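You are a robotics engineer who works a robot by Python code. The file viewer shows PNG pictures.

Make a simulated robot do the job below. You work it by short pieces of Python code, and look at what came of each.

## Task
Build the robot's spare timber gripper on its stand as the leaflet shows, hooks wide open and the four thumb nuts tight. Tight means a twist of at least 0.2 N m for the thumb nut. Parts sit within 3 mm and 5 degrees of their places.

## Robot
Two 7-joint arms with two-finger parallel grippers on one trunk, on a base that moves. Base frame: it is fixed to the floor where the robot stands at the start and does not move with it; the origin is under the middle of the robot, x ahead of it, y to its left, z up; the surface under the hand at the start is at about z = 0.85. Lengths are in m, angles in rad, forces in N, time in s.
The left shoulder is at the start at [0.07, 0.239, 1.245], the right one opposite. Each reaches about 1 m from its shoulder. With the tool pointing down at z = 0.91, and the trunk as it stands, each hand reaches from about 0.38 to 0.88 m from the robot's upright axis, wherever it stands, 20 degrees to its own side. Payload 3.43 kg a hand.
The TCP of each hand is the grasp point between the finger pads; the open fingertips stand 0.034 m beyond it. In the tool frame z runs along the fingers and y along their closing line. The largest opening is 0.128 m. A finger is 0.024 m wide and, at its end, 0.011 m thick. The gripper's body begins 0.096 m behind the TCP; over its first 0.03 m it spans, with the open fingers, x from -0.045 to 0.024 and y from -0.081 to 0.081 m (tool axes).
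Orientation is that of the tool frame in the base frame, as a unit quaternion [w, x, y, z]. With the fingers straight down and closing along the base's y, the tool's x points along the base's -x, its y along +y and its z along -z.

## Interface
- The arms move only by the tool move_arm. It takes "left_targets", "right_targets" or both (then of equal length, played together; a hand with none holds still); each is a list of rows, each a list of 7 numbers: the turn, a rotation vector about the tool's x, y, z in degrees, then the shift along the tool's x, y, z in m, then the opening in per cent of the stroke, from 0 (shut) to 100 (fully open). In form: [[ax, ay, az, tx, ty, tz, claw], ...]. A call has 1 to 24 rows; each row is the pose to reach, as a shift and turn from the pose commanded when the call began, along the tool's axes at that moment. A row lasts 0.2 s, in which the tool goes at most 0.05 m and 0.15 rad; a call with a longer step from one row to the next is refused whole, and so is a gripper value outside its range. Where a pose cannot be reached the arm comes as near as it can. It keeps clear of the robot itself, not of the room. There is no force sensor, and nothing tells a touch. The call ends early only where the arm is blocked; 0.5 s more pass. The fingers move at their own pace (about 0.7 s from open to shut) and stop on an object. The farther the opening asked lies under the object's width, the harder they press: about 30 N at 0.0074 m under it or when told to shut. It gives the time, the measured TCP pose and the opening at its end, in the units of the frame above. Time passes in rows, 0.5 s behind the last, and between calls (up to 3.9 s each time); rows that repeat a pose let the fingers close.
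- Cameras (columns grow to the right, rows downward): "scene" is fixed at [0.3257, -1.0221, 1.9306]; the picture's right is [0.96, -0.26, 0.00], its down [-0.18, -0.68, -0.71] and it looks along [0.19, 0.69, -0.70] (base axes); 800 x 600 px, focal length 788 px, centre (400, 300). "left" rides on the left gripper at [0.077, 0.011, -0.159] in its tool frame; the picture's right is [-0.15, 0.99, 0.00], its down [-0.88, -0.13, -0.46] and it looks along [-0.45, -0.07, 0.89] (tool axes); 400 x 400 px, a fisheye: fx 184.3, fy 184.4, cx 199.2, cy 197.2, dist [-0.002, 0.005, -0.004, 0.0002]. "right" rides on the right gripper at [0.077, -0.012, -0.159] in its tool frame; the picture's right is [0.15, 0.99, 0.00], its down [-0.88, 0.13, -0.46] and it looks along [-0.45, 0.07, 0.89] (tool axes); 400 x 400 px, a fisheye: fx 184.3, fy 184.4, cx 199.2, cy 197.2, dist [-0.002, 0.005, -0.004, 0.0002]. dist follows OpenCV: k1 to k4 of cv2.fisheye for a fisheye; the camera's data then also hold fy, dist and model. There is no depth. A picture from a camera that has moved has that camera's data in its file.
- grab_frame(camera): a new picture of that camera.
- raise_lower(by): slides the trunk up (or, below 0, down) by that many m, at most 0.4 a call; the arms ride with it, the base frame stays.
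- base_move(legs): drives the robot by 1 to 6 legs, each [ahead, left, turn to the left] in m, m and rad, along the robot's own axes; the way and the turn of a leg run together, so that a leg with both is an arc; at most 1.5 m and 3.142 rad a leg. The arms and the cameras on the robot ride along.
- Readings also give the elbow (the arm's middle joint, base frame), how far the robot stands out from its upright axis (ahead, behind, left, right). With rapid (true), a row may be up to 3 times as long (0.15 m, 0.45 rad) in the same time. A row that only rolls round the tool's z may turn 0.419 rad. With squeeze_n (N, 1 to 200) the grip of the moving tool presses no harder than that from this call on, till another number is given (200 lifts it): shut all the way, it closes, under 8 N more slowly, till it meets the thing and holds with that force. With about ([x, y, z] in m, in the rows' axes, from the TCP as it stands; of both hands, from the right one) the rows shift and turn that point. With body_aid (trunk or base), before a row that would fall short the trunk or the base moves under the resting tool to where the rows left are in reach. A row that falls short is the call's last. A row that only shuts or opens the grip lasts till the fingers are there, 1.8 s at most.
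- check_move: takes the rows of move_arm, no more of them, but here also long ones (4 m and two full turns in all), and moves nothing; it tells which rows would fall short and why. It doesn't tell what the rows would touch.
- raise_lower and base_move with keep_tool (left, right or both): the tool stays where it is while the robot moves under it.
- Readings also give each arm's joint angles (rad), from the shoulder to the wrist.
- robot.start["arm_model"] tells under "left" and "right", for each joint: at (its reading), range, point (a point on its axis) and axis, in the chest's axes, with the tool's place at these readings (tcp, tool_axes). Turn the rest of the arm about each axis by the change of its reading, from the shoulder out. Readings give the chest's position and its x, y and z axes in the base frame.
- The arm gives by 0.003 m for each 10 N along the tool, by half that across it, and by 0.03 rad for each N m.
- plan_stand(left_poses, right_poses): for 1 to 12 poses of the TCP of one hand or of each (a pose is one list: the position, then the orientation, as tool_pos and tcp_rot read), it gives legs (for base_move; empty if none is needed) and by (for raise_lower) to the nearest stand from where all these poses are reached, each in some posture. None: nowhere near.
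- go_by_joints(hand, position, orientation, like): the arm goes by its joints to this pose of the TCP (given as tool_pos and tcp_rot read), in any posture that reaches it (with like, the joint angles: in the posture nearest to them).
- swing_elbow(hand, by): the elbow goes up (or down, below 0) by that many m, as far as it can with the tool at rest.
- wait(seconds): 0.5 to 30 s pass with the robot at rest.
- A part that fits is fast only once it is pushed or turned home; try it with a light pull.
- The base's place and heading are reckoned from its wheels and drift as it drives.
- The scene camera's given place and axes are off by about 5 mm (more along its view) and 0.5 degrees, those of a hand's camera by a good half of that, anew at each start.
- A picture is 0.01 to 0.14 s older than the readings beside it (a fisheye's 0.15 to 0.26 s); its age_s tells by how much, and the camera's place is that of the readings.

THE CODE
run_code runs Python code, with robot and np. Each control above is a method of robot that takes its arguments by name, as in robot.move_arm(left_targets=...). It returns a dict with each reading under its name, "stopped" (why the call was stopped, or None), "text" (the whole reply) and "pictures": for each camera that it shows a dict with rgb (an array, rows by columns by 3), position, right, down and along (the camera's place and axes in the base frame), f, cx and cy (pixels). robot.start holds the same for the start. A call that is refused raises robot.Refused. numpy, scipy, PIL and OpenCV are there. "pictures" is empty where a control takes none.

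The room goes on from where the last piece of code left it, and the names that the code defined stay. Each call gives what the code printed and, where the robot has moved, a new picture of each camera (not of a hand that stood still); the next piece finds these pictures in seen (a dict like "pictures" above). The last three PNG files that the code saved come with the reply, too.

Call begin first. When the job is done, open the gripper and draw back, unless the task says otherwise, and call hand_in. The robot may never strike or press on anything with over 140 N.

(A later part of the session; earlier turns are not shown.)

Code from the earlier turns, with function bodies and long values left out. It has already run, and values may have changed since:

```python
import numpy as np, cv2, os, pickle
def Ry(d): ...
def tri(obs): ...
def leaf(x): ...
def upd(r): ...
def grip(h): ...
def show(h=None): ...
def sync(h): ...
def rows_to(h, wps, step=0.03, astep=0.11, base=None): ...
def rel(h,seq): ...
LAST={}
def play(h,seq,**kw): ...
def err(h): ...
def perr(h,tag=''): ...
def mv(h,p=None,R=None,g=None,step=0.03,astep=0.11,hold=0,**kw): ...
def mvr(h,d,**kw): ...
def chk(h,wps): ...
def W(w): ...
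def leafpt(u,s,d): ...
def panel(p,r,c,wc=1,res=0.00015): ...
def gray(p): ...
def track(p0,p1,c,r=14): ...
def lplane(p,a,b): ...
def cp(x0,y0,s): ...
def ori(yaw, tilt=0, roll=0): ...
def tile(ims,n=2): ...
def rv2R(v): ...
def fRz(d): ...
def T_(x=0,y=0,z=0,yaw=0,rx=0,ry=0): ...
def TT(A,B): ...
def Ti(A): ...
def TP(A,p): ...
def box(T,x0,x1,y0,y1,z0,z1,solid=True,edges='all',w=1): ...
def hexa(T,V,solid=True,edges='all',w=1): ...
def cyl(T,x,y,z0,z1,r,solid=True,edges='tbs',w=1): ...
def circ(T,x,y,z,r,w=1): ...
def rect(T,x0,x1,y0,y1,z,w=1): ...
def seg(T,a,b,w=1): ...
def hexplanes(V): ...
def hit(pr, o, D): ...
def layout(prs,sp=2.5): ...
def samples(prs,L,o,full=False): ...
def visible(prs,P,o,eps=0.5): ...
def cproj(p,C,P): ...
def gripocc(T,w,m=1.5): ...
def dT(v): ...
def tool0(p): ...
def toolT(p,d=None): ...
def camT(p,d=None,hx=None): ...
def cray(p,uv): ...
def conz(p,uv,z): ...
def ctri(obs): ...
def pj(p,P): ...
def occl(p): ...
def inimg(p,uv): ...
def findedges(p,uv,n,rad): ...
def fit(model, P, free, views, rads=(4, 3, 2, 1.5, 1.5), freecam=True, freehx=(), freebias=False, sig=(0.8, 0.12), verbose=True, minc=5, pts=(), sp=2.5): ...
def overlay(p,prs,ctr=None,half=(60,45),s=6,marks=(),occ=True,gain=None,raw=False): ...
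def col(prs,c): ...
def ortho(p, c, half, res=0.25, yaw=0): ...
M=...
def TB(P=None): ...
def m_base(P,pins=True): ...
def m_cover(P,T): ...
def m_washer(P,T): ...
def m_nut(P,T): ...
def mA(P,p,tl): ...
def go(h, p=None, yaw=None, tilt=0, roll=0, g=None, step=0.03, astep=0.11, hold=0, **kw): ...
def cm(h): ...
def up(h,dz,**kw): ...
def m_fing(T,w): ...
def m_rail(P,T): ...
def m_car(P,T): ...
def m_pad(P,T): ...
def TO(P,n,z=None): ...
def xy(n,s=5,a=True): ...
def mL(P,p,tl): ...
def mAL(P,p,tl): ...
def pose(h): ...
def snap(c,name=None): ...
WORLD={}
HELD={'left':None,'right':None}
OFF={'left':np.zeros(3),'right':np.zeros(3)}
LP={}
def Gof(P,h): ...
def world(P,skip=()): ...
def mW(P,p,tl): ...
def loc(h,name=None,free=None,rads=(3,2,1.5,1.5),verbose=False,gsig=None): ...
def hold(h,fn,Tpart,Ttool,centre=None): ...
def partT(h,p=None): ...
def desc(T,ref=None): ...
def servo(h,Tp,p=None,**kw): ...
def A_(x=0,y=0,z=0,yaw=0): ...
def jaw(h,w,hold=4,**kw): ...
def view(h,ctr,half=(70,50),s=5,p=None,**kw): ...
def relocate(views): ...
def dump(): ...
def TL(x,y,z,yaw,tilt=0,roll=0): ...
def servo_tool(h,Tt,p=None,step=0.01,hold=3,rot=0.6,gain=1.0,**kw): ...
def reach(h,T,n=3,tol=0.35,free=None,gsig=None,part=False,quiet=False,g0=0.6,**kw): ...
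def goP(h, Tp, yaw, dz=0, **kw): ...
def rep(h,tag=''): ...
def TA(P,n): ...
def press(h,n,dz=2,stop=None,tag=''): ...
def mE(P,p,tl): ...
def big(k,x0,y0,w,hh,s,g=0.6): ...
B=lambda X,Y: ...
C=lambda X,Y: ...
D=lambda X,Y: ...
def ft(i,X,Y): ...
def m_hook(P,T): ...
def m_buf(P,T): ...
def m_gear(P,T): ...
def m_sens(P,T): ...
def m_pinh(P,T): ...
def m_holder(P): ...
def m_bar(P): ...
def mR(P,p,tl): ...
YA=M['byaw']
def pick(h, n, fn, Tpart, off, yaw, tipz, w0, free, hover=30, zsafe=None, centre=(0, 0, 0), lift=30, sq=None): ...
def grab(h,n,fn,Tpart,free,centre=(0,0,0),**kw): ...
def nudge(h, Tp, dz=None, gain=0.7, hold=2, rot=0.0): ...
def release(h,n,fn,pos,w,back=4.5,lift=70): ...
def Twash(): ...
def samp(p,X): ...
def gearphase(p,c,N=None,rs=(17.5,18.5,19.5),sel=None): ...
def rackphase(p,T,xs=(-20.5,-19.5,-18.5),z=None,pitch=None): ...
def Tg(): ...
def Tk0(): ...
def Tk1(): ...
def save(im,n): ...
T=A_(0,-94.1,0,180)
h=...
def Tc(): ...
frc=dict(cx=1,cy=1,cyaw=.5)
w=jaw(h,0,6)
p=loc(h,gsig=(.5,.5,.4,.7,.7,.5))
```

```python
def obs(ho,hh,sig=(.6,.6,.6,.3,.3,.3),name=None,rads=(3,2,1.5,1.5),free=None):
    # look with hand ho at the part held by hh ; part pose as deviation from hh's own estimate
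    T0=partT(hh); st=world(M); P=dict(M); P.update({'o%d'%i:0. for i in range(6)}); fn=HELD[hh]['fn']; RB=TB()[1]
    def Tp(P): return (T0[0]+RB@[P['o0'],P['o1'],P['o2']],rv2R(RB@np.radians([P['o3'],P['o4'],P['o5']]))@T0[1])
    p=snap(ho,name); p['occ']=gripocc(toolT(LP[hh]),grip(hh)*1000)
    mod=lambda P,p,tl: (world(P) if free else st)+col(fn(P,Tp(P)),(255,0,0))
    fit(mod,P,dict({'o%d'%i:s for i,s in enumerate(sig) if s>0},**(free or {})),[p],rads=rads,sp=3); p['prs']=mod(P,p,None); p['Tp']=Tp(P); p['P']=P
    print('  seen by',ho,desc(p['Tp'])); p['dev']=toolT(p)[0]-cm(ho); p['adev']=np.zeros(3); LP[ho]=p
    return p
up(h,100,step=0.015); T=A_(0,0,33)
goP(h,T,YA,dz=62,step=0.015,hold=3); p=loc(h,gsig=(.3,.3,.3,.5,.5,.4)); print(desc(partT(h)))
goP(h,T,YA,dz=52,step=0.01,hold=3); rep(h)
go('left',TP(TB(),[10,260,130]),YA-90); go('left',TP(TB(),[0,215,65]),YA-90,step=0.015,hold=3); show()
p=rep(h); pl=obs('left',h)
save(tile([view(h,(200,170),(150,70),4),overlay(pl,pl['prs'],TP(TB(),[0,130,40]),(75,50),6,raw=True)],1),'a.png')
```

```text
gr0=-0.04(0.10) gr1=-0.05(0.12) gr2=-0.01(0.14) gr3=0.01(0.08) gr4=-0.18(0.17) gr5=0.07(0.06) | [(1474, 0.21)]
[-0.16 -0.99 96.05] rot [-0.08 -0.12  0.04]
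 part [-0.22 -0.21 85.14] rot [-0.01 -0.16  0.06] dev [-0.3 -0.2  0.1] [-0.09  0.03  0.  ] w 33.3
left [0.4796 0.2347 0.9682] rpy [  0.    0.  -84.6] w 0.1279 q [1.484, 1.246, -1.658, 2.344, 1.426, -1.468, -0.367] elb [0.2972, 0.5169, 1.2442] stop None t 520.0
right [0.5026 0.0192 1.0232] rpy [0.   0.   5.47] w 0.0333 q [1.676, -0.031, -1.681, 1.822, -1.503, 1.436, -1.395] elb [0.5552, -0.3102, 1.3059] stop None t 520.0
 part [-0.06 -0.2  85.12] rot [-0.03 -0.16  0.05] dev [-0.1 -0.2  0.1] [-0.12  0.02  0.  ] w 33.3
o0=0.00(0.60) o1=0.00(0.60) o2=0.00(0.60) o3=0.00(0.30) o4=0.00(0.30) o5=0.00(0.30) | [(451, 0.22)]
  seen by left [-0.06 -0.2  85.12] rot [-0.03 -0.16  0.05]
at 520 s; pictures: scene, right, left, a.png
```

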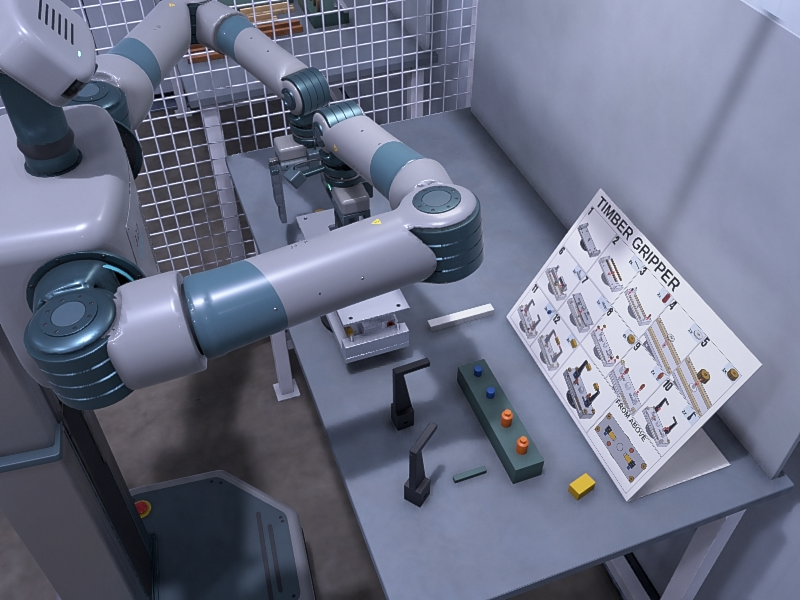

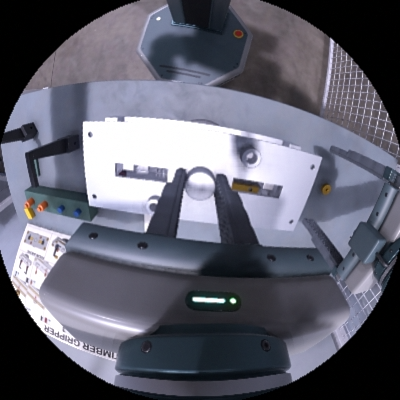

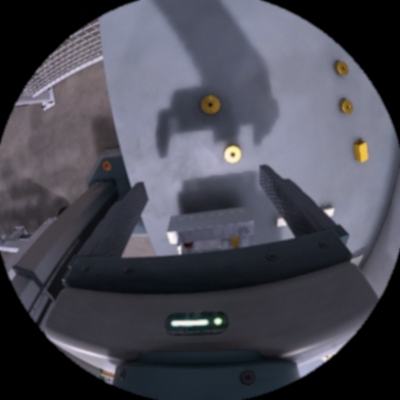

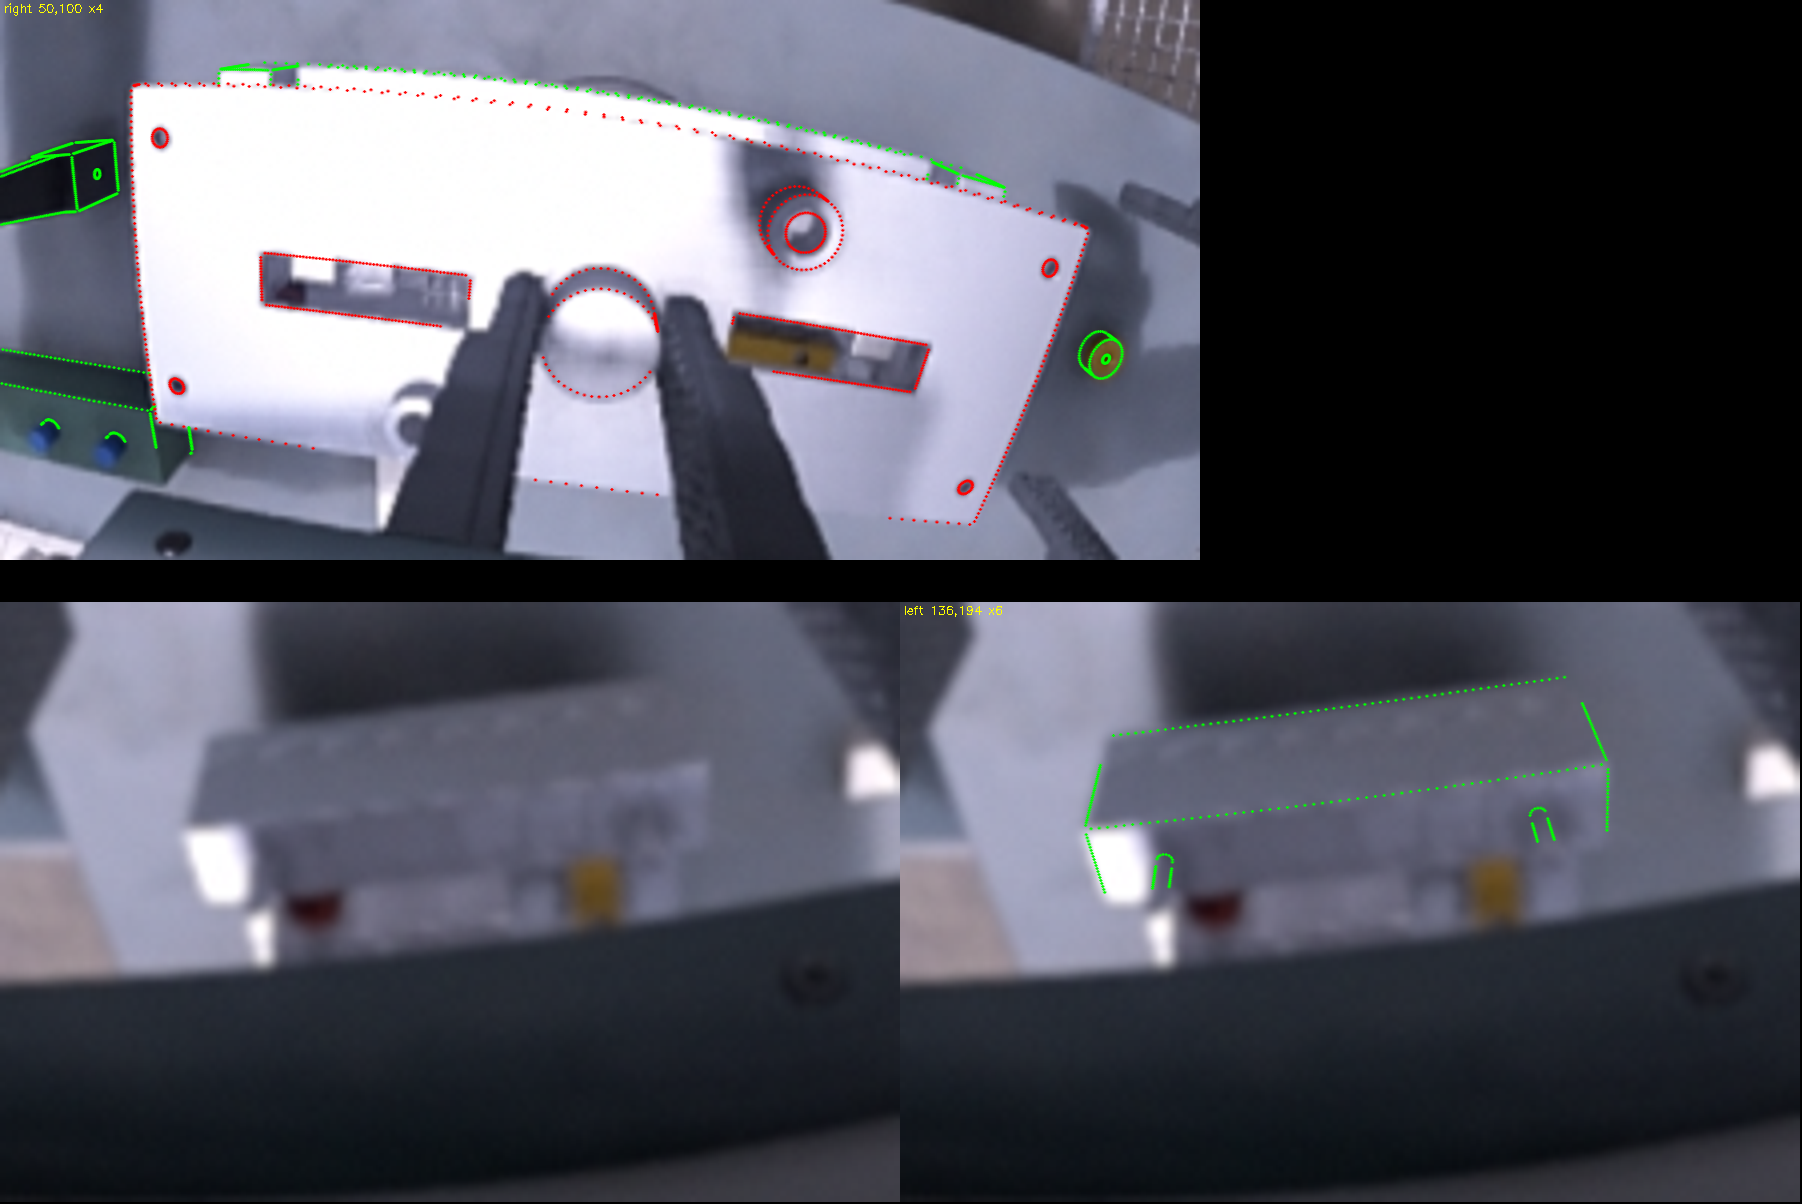

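```python
go('left',TP(TB(),[0,215,75]),YA-90,35,step=0.015,hold=3)
p=rep(h); pl=obs('left',h)
for dz in (-6,-4,-2,-2,-2,-2,-3):
    nudge(h,T,dz,gain=0.55); p=rep(h)
    if p['dev'][2]>2.8: break
p=loc(h,gsig=(.3,.3,.3,.5,.5,.4)); pl=obs('left',h)
save(tile([view(h,(200,170),(150,70),4),overlay(pl,pl['prs'],TP(TB(),[0,130,40]),(75,50),6,raw=True)],1),'a.png')
```

```text
part [-0.16 -0.21 85.27] rot [-0.01 -0.15  0.05] dev [-0.2 -0.2  0.3] [-0.09  0.03 -0.01] w 33.3
o0=0.01(0.48) o1=0.17(0.57) o2=-0.03(0.47) o3=-0.11(0.19) o4=0.15(0.21) o5=0.02(0.23) | [(783, 0.35)]
  seen by left [-0.15 -0.04 85.24] rot [-0.12 -0.    0.06]
 part [ 0.91 -0.76 78.37] rot [-0.05 -0.15  0.05] dev [ 0.8 -0.8 -0.6] [-0.13  0.03  0.  ] w 33.3
 part [ 0.48 -0.12 74.45] rot [-0.09 -0.12  0.05] dev [ 0.9 -0.5 -0.6] [-0.18  0.05 -0.01] w 33.3
 part [ 0.6   0.25 72.52] rot [-0.04 -0.15  0.05] dev [ 1.2 -0.2 -0.5] [-0.13  0.03 -0.  ] w 33.3
 part [-0.34  1.19 70.7 ] rot [-0.06 -0.18  0.04] dev [ 0.5  0.8 -0.3] [-0.14 -0.   -0.01] w 33.3
 part [ 0.14  0.09 69.12] rot [-0.   -0.13  0.03] dev [0.8 0.4 0.1] [-0.09  0.05 -0.02] w 33.3
 part [ 0.27  0.32 66.46] rot [-0.07 -0.16 -0.  ] dev [ 1.   0.7 -0.5] [-0.15  0.02 -0.05] w 33.3
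 part [ 0.12  0.11 64.21] rot [-0.03 -0.15  0.07] dev [1.  0.6 0.2] [-0.11  0.03  0.01] w 33.3
gr0=-0.02(0.10) gr1=-0.09(0.12) gr2=-0.05(0.13) gr3=0.01(0.08) gr4=-0.18(0.17) gr5=0.06(0.06) | [(1465, 0.2)]
o0=-0.10(0.39) o1=0.16(0.55) o2=0.27(0.42) o3=-0.24(0.17) o4=0.33(0.20) o5=0.08(0.20) | [(849, 0.34)]
  seen by left [-0.01  0.23 64.51] rot [-0.26  0.18  0.16]
at 527 s; pictures: scene, right, left, a.png
```

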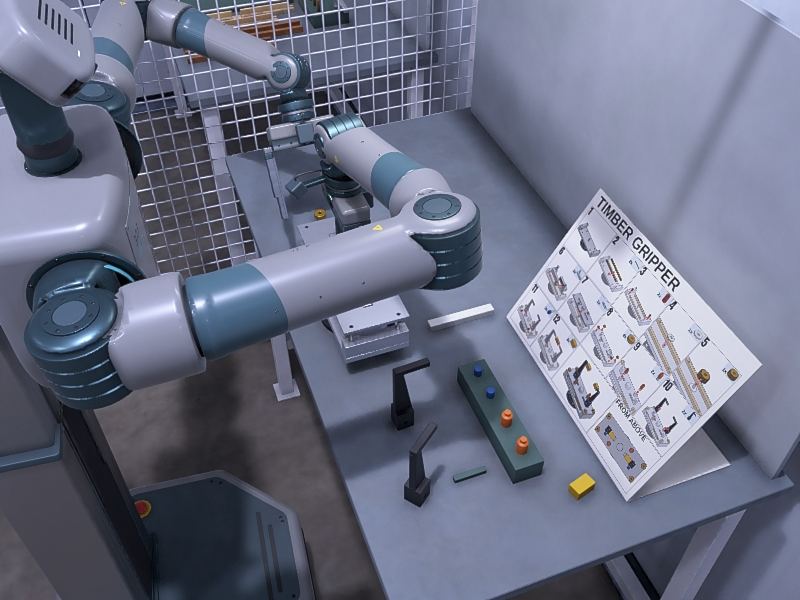

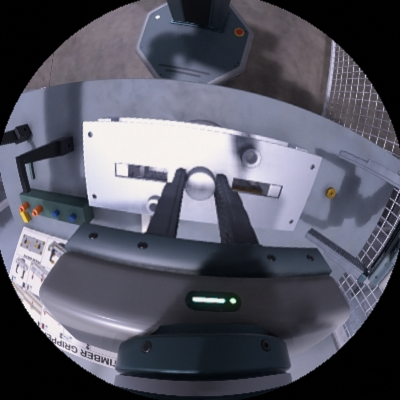

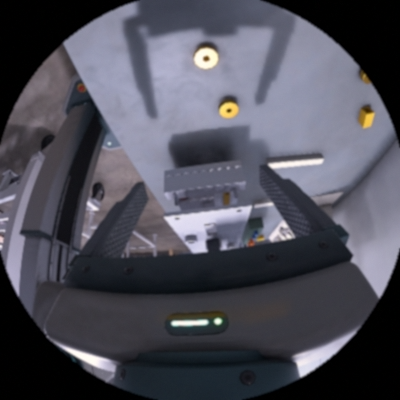

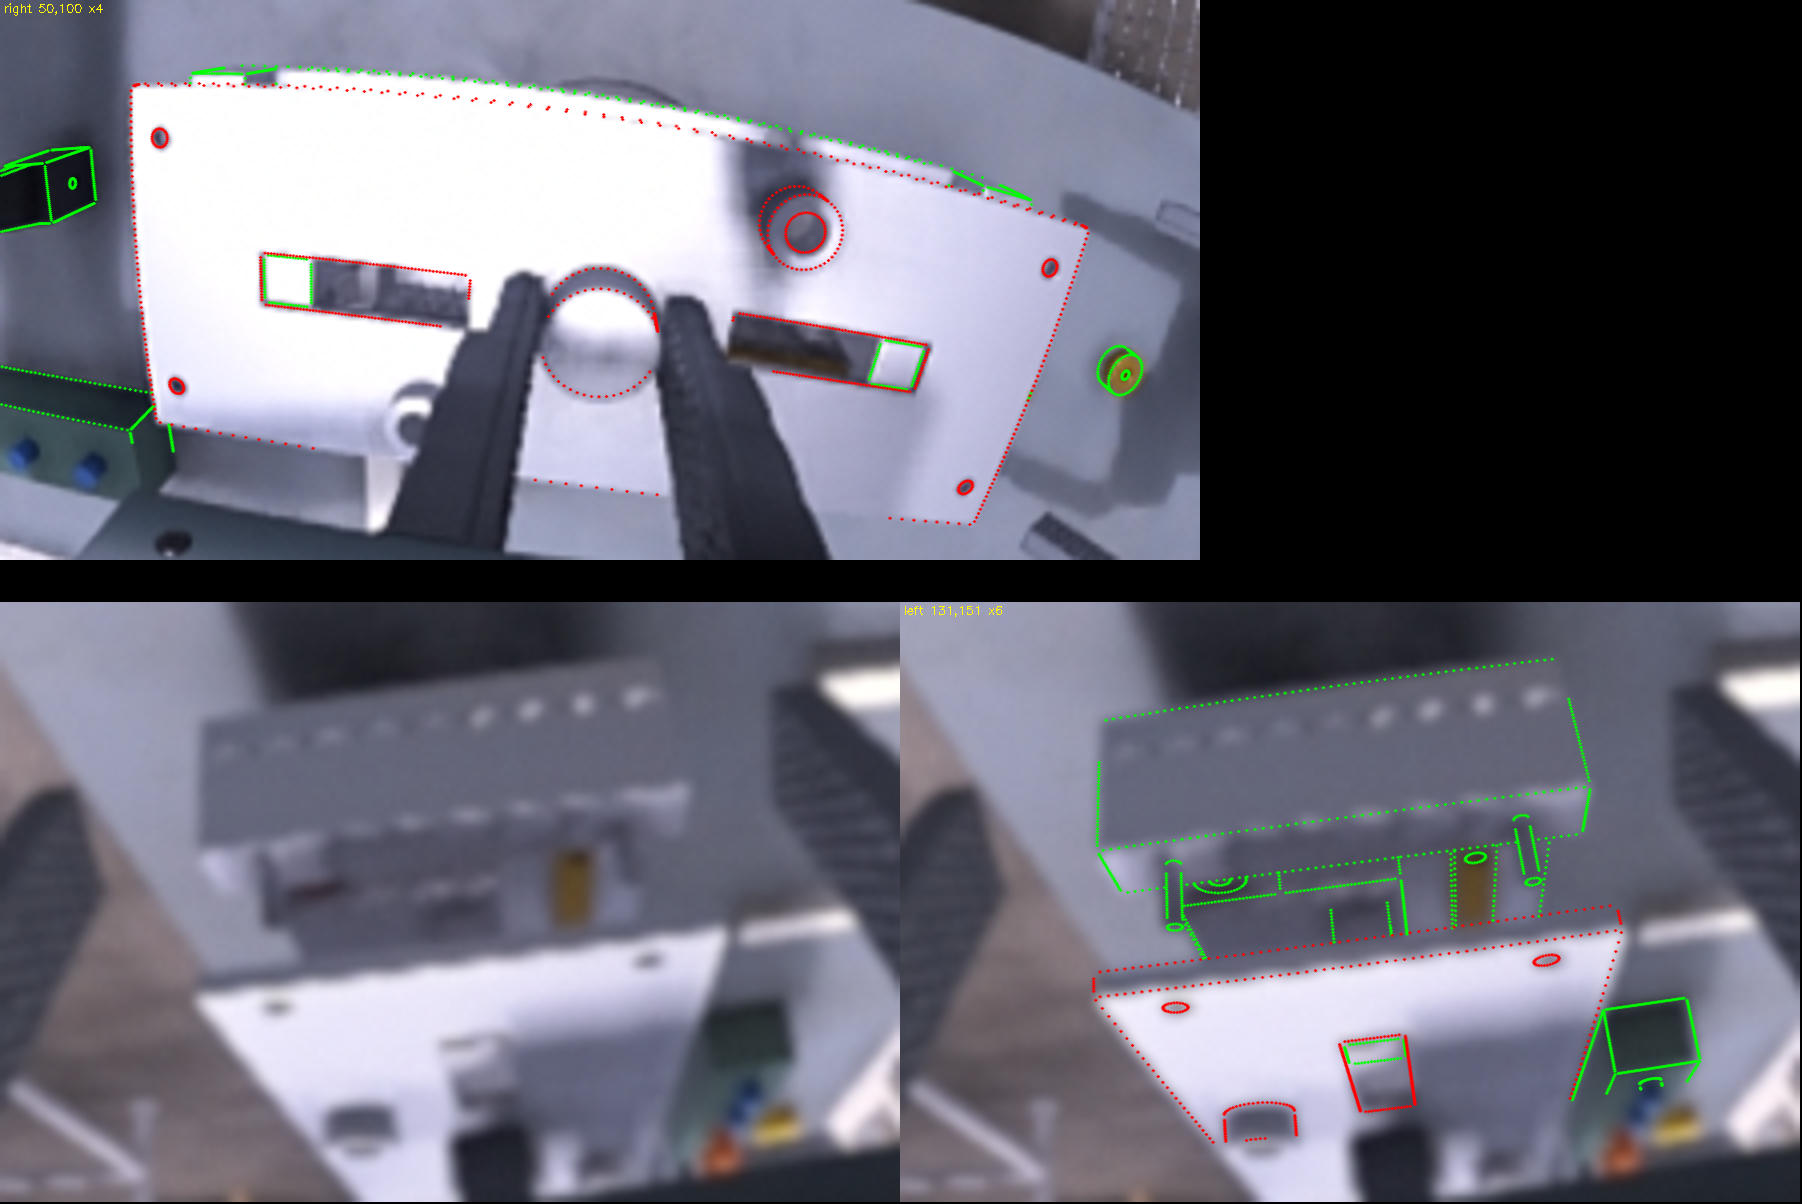

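```python
for dz in (-4,-4,-3,-2,-2,-2,-2,-3,-3,-3,-2,-2,-2,-2,-2):
    nudge(h,T,dz,gain=0.45); p=rep(h)
    if p['dev'][2]>3.5: break
p=loc(h,gsig=(.3,.3,.3,.5,.5,.4)); pl=obs('left',h)
save(tile([overlay(p,None,(200,170),(150,70),4),overlay(pl,pl['prs'],TP(TB(),[0,130,40]),(75,40),6,raw=True)],1),'a.png')
```

```text
part [-0.3  -0.34 60.41] rot [-0.05 -0.11  0.06] dev [0.7 0.3 0.4] [-0.15  0.07 -0.  ] w 33.3
 part [-0.42  0.08 55.91] rot [-0.04 -0.1   0.05] dev [ 0.4  0.5 -0.1] [-0.14  0.08 -0.01] w 33.3
 part [ 0.33  0.09 52.72] rot [-0.08 -0.12 -0.03] dev [ 1.   0.6 -0.3] [-0.17  0.06 -0.09] w 33.3
 part [ 0.2   0.05 50.31] rot [-0.06 -0.12  0.  ] dev [ 1.   0.6 -0.7] [-0.15  0.06 -0.06] w 33.3
 part [ 0.48 -0.03 48.55] rot [-0.05 -0.12 -0.02] dev [ 1.4  0.6 -0.5] [-0.15  0.06 -0.09] w 33.3
 part [ 0.46  0.07 46.76] rot [-0.06 -0.08 -0.02] dev [ 1.6  0.7 -0.3] [-0.16  0.1  -0.08] w 33.3
 part [ 0.35 -0.24 44.64] rot [-0.05 -0.18  0.03] dev [ 1.6  0.4 -0.4] [-0.13  0.   -0.04] w 33.3
 part [-0.03 -0.71 41.65] rot [-0.08 -0.19  0.02] dev [ 1.5 -0.2 -0.4] [-0.16 -0.   -0.05] w 33.3
 part [-0.89 -0.75 39.05] rot [-0.08 -0.17  0.03] dev [ 0.7 -0.6  0. ] [-0.17  0.01 -0.03] w 33.3
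 part [-0.91 -0.18 36.42] rot [-0.09 -0.19  0.03] dev [ 0.2 -0.4  0.4] [-0.18 -0.01 -0.03] w 33.3
 part [-0.86  0.13 33.83] rot [-0.06 -0.14  0.03] dev [-0.1 -0.2 -0.2] [-0.16  0.04 -0.03] w 33.3
 part [-0.47  0.31 33.56] rot [ 0.01 -0.18  0.07] dev [-0.2 -0.   1.5] [-0.08  0.01  0.01] w 33.3
 part [-0.47  0.31 33.58] rot [ 0.01 -0.18  0.07] dev [-0.4  0.1  3.5] [-0.08  0.01  0.01] w 33.3
gr0=0.05(0.11) gr1=-0.08(0.12) gr2=-0.14(0.15) gr3=0.01(0.09) gr4=-0.26(0.19) gr5=0.03(0.07) | [(1498, 0.22)]
o0=-0.21(0.32) o1=0.21(0.53) o2=0.35(0.39) o3=-0.24(0.16) o4=0.22(0.20) o5=0.07(0.17) | [(810, 0.34)]
  seen by left [-0.74  0.52 34.  ] rot [-0.23 -0.04  0.17]
at 537 s; pictures: scene, right, a.png
```

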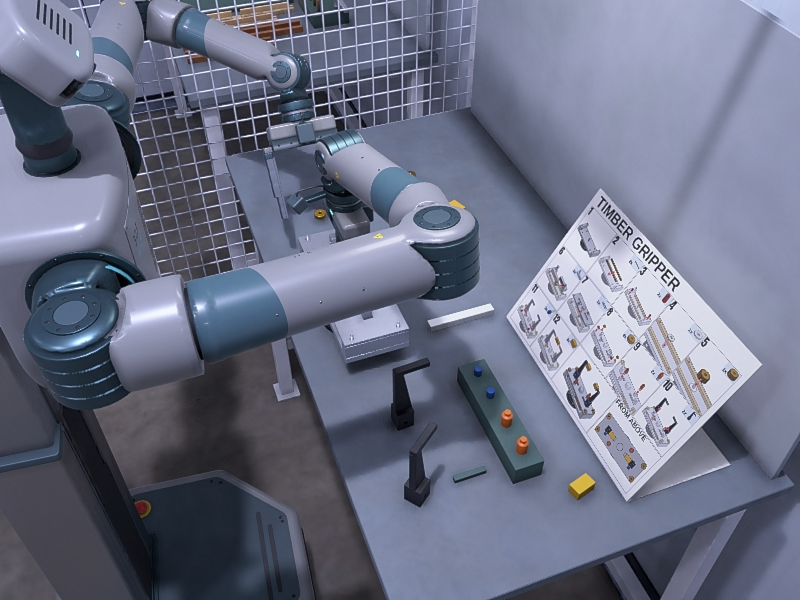

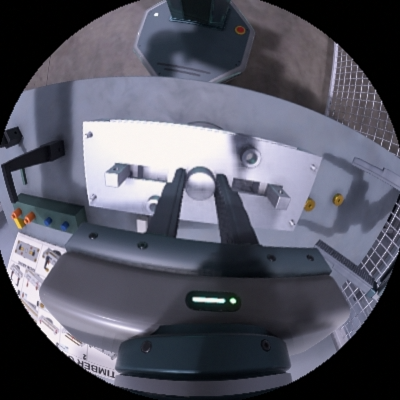

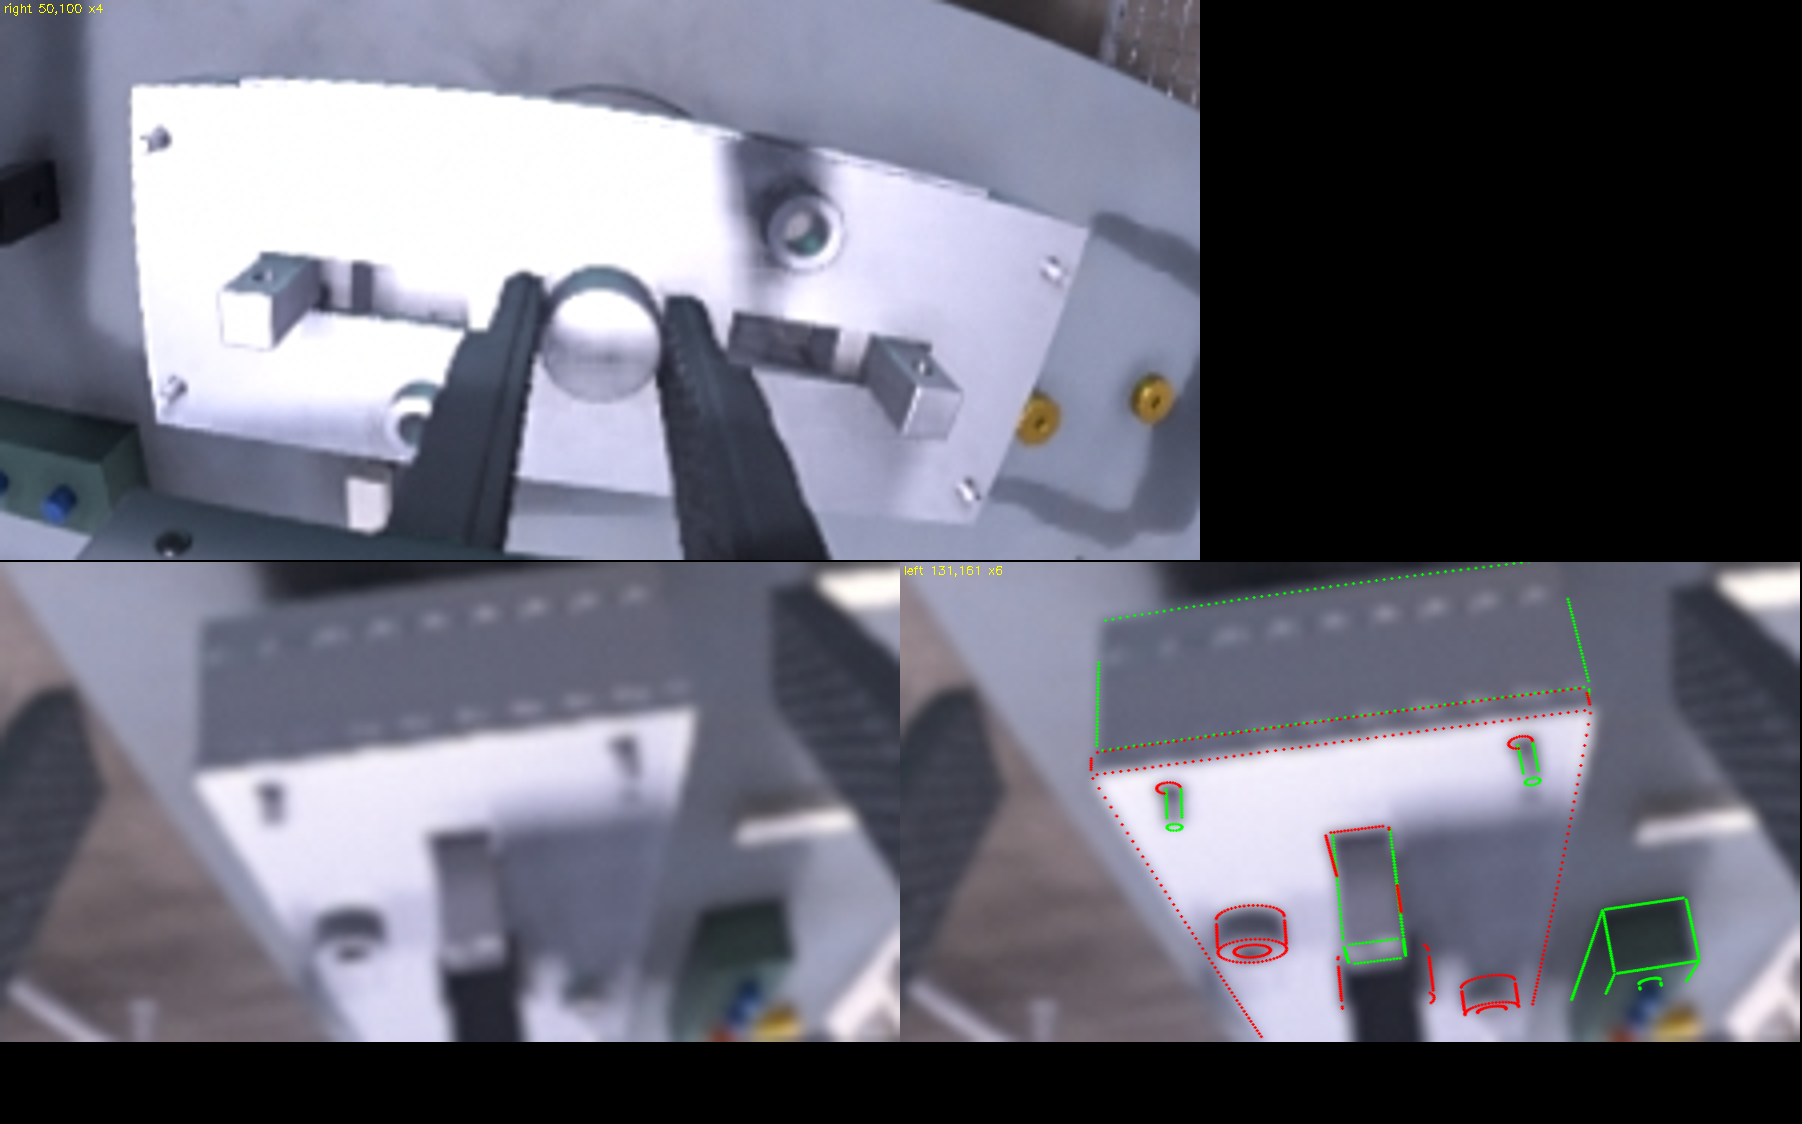

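```python
go('left',TP(TB(),[20,260,140]),YA-90,0); go('left',[600,330,1040],-30)
release(h,'cv',m_cover,(-0.3,0.2,33.4,0),50,back=3.3,lift=70); M['kr']=16.3; dump()
vs=[]
go(h,TP(TB(),[100,-60,135]),YA,35)
for i,(P_,y,t) in enumerate((([75,-110,110],YA,62),([55,-100,105],YA,72),([55,60,105],YA,70))):
    ok=go(h,TP(TB(),P_),y,t,hold=3); show(h)
    if not ok: break
    vs.append(loc(h,'H%d'%i))
save(tile([overlay(p,None,TP(TB(),c),(60,40),7) for p,c in zip(vs,([-20,-115,40],[-20,-115,40],[-20,115,40]))]),'a.png')
```

```text
open 50.6
right [ 0.5888 -0.0817  1.0128] rpy [ -0.22 -62.06   5.46] w 0.0506 q [1.681, -0.003, -2.162, 2.293, -2.691, 1.836, -0.773] elb [0.5534, -0.3307, 1.2981] stop None t 547.9
right [ 0.5673 -0.0728  1.0061] rpy [ -0.1  -71.99   5.57] w 0.0506 q [1.686, -0.188, -2.335, 2.285, -2.74, 2.004, -0.553] elb [0.5444, -0.2524, 1.2991] stop None t 549.3
right [0.5508 0.0834 1.0056] rpy [ -0.75 -70.01   6.23] w 0.0506 q [1.609, -0.414, -2.117, 1.925, -2.613, 1.936, -0.771] elb [0.5084, -0.1619, 1.2665] stop None t 551.1
at 551 s; pictures: scene, right, left, a.png
```

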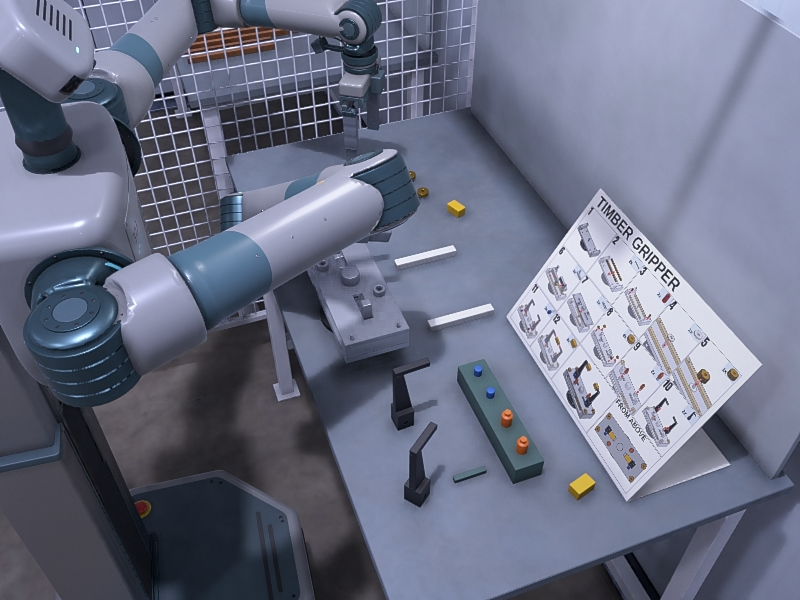

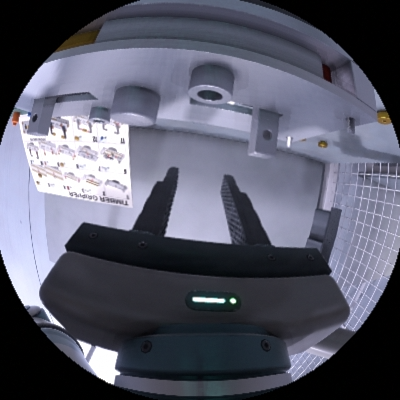

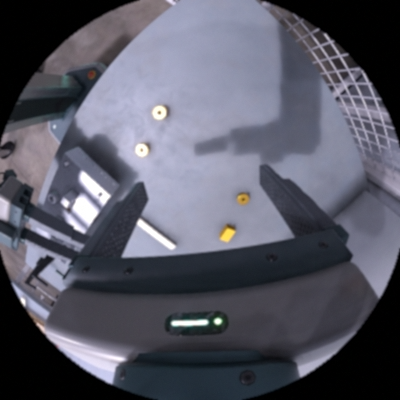

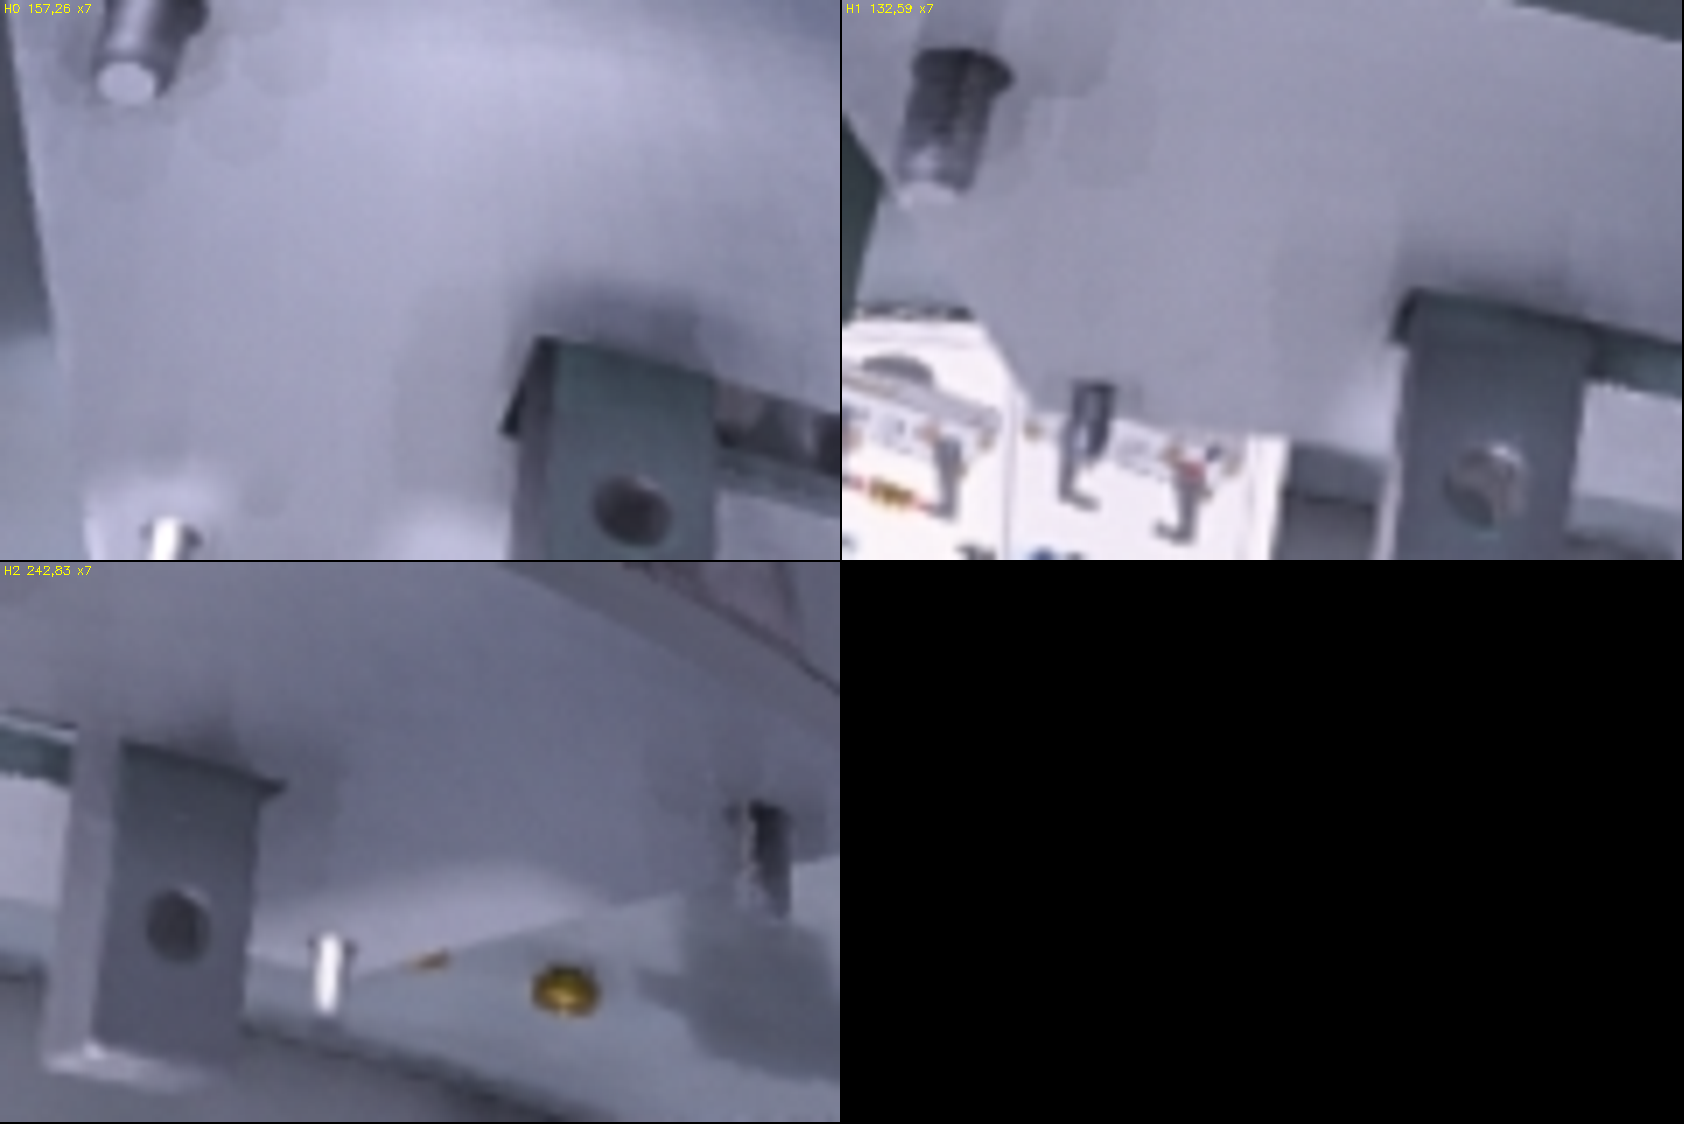

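```python
mod4=r'''
def m_car2(P,T): return m_car(P,T)+[circ(TT(T,(np.array([s*P['kpx'],0,P['khz']]),Ry(90*s))),0,0,0,P['khr'],w=2) for s in(1,-1)]
'''
open('mod4.py','w').write(mod4); exec(mod4)
M.update(khz=50,khr=3.2,sr=2.3)
for n in('k0','k1'): WORLD[n]=(lambda n:lambda P:m_car2(P,TA(P,n)))(n)
for p,c,uv in((vs[0],0,cp(157,26,7)(632,510)),(vs[1],0,cp(132,59,7)(1487-842,485)),(vs[2],0,cp(242,83,7)(178,926-562))):
    o,d=cray(p,uv); Ti_=Ti(TB()); o=TP(Ti_,o); d=Ti_[1]@d; print(o+d*(-7.7-o[0])/d[0])
fit(mW,M,dict(khz=2,khr=1,k0y=1,k1y=1,kpx=.3,kpy=.3,kpz=1,cvz=1,cvx=1,cvy=1,cva=.3,sh=1,sr=.5,oh=1,oir=.5,orr=.5,kr=1,kh=1),vs,rads=(3,2,2,1.5),sp=2)
save(tile([view(h,TP(TB(),c),(70,55),6,p=p) for p,c in zip(vs[1:],([-20,-115,40],[-20,85,40]))]),'a.png')
go(h,TP(TB(),[90,0,150]),YA,45); go(h,[620,-120,1080],YA,0); go(h,[640,-300,1080],0); dump()
```

```text
[ -7.7    -93.7844  50.8355]
[ -7.7    -93.5996  50.9138]
[-7.7    94.1665 50.8525]
khz=50.74(0.12) khr=3.34(0.06) k0y=94.00(0.13) k1y=-94.24(0.13) kpx=7.76(0.10) kpy=7.79(0.06) kpz=64.00(0.13) cvz=33.23(0.10) cvx=0.68(0.10) cvy=0.49(0.11) cva=-0.07(0.05) sh=16.78(0.17) sr=2.13(0.10) oh=11.79(0.07) oir=5.77(0.12) orr=10.85(0.05) kr=16.84(0.06) kh=18.94(0.11) | [(1674, 0.22), (1565, 0.24), (1083, 0.23)]
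at 556 s; pictures: scene, right, a.png
```

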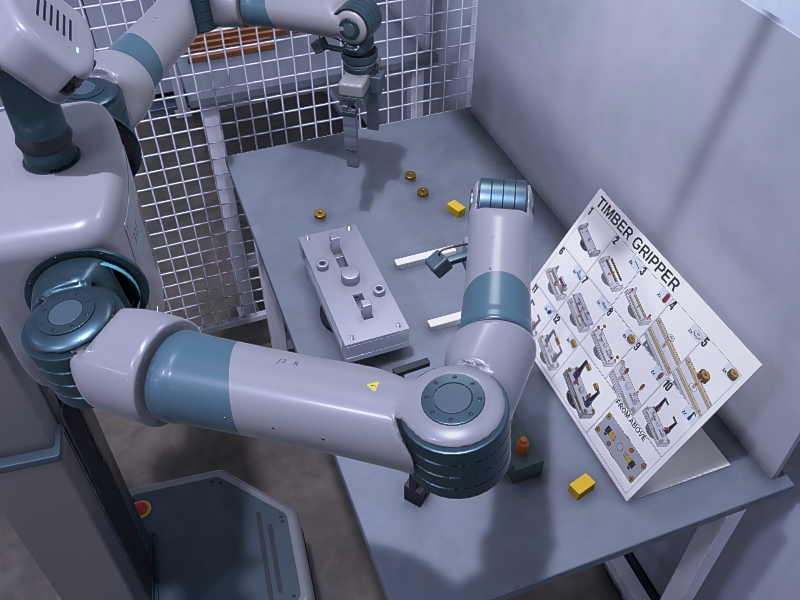

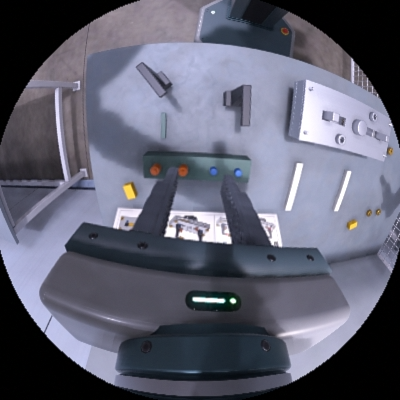

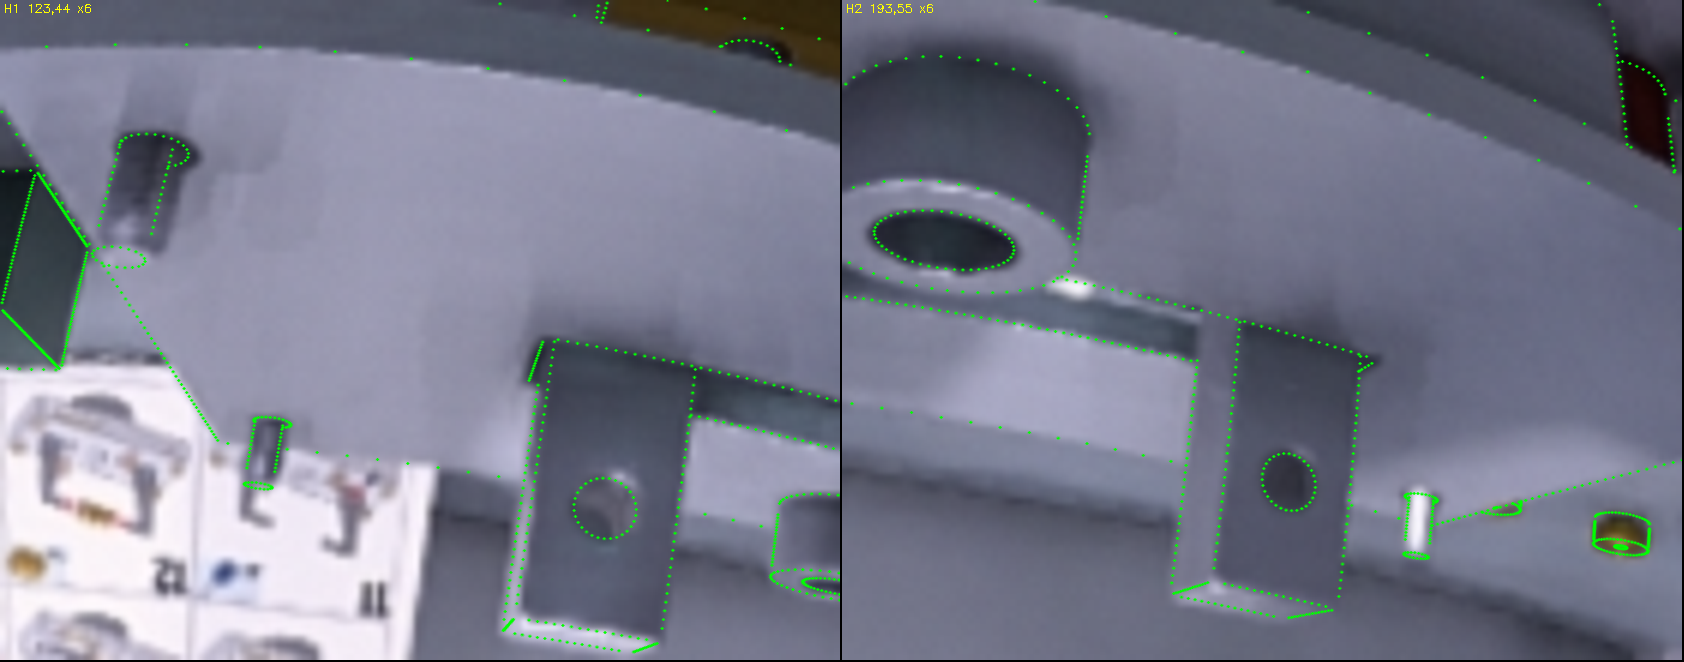

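```python
M.update(cvx=0.1,cvy=0.3,cva=0,sr=2.4,sy=138.8,nh=11.8,ni=2.5)
def m_strips(P): return [box(T_(P['s%dx'%i],P['s%dy'%i],P['tz'],YA),-P['sl'],P['sl'],-P['sw'],P['sw'],0,P['sz']) for i in(0,1)]
M.update(s0x=694.4,s0y=-47.7,s1x=678.2,s1y=121.6,sl=66,sw=7,sz=15)
WORLD['strips']=m_strips
h='right'; p=loc(h,free=dict(s0x=4,s0y=4,s1x=4,s1y=4,sl=3,sw=2,sz=2),rads=(5,4,3,2,1.5))
a0=view(h,(690,30,860),(70,50),4)
h='left'
def picknut(n,yaw=0):
    Tn=lambda:TO(M,n)
    go(h,[M[n+'x'],M[n+'y'],1010],yaw,g=W(0.045))
    pick(h,n,m_nut,Tn,(0,0),yaw,2.5,45,xy(n,1,False))
    grab(h,n,m_nut,Tn,None,squeeze_n=15)
    up(h,30,step=0.01,hold=2); p=loc(h,gsig=(.6,.3,0,0,0,0)); a=view(h,partT(h)[0],(35,35),6,raw=True)
    up(h,100,step=0.025); return a
a1=picknut('n0')
go(h,TP(TB(),[42,139,115]),70,hold=2); show(h); print([l for l in LAST['r']['text'].split('\n') if 'allow' in l])
save(tile([a0,a1]),'a.png')
```

```text
s0x=696.51(1.07) s0y=-47.75(0.69) s1x=677.28(1.26) s1y=131.67(1.45) sl=65.16(0.85) sw=6.20(0.53) sz=12.06(1.43) | [(2232, 0.23)]
n0x=526.50(0.21) n0y=244.78(0.21) | [(886, 0.28)]
dev [-0.4 -2.  -0.3]
 err [-0.21 -0.19  0.65] [ 0.12 -0.06 -0.08] dev [-0.4 -1.4  1.6] [ 0.21  0.01 -0.14]
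 err [-0.28  0.77  0.29] [ 0.11 -0.04 -0.06] dev [-0.6 -0.6  1.6] [ 0.26  0.   -0.14]
 err [-0.96 -0.41 -0.01] [ 0.06 -0.06 -0.04] dev [-1.5 -1.1  1.6] [ 0.25 -0.03 -0.15]
n0x=526.64(0.24) n0y=245.03(0.21) | [(546, 0.33)]
w 23.3 dev [-1.2 -1.1  2.3]
G [-0.84  0.   37.21]
gl0=0.37(0.20) gl1=-0.03(0.21) | [(872, 0.39)]
left [0.5311 0.1623 1.0171] rpy [-0.25  0.04 69.77] w 0.0233 q [1.456, 1.023, -1.487, 2.251, 1.508, -1.592, 2.447] elb [0.3773, 0.4686, 1.249] stop None t 571.2
["left joints allow a turn about the tool's z of: [5.411, -0.524]"]
at 571 s; pictures: scene, left, a.png
```

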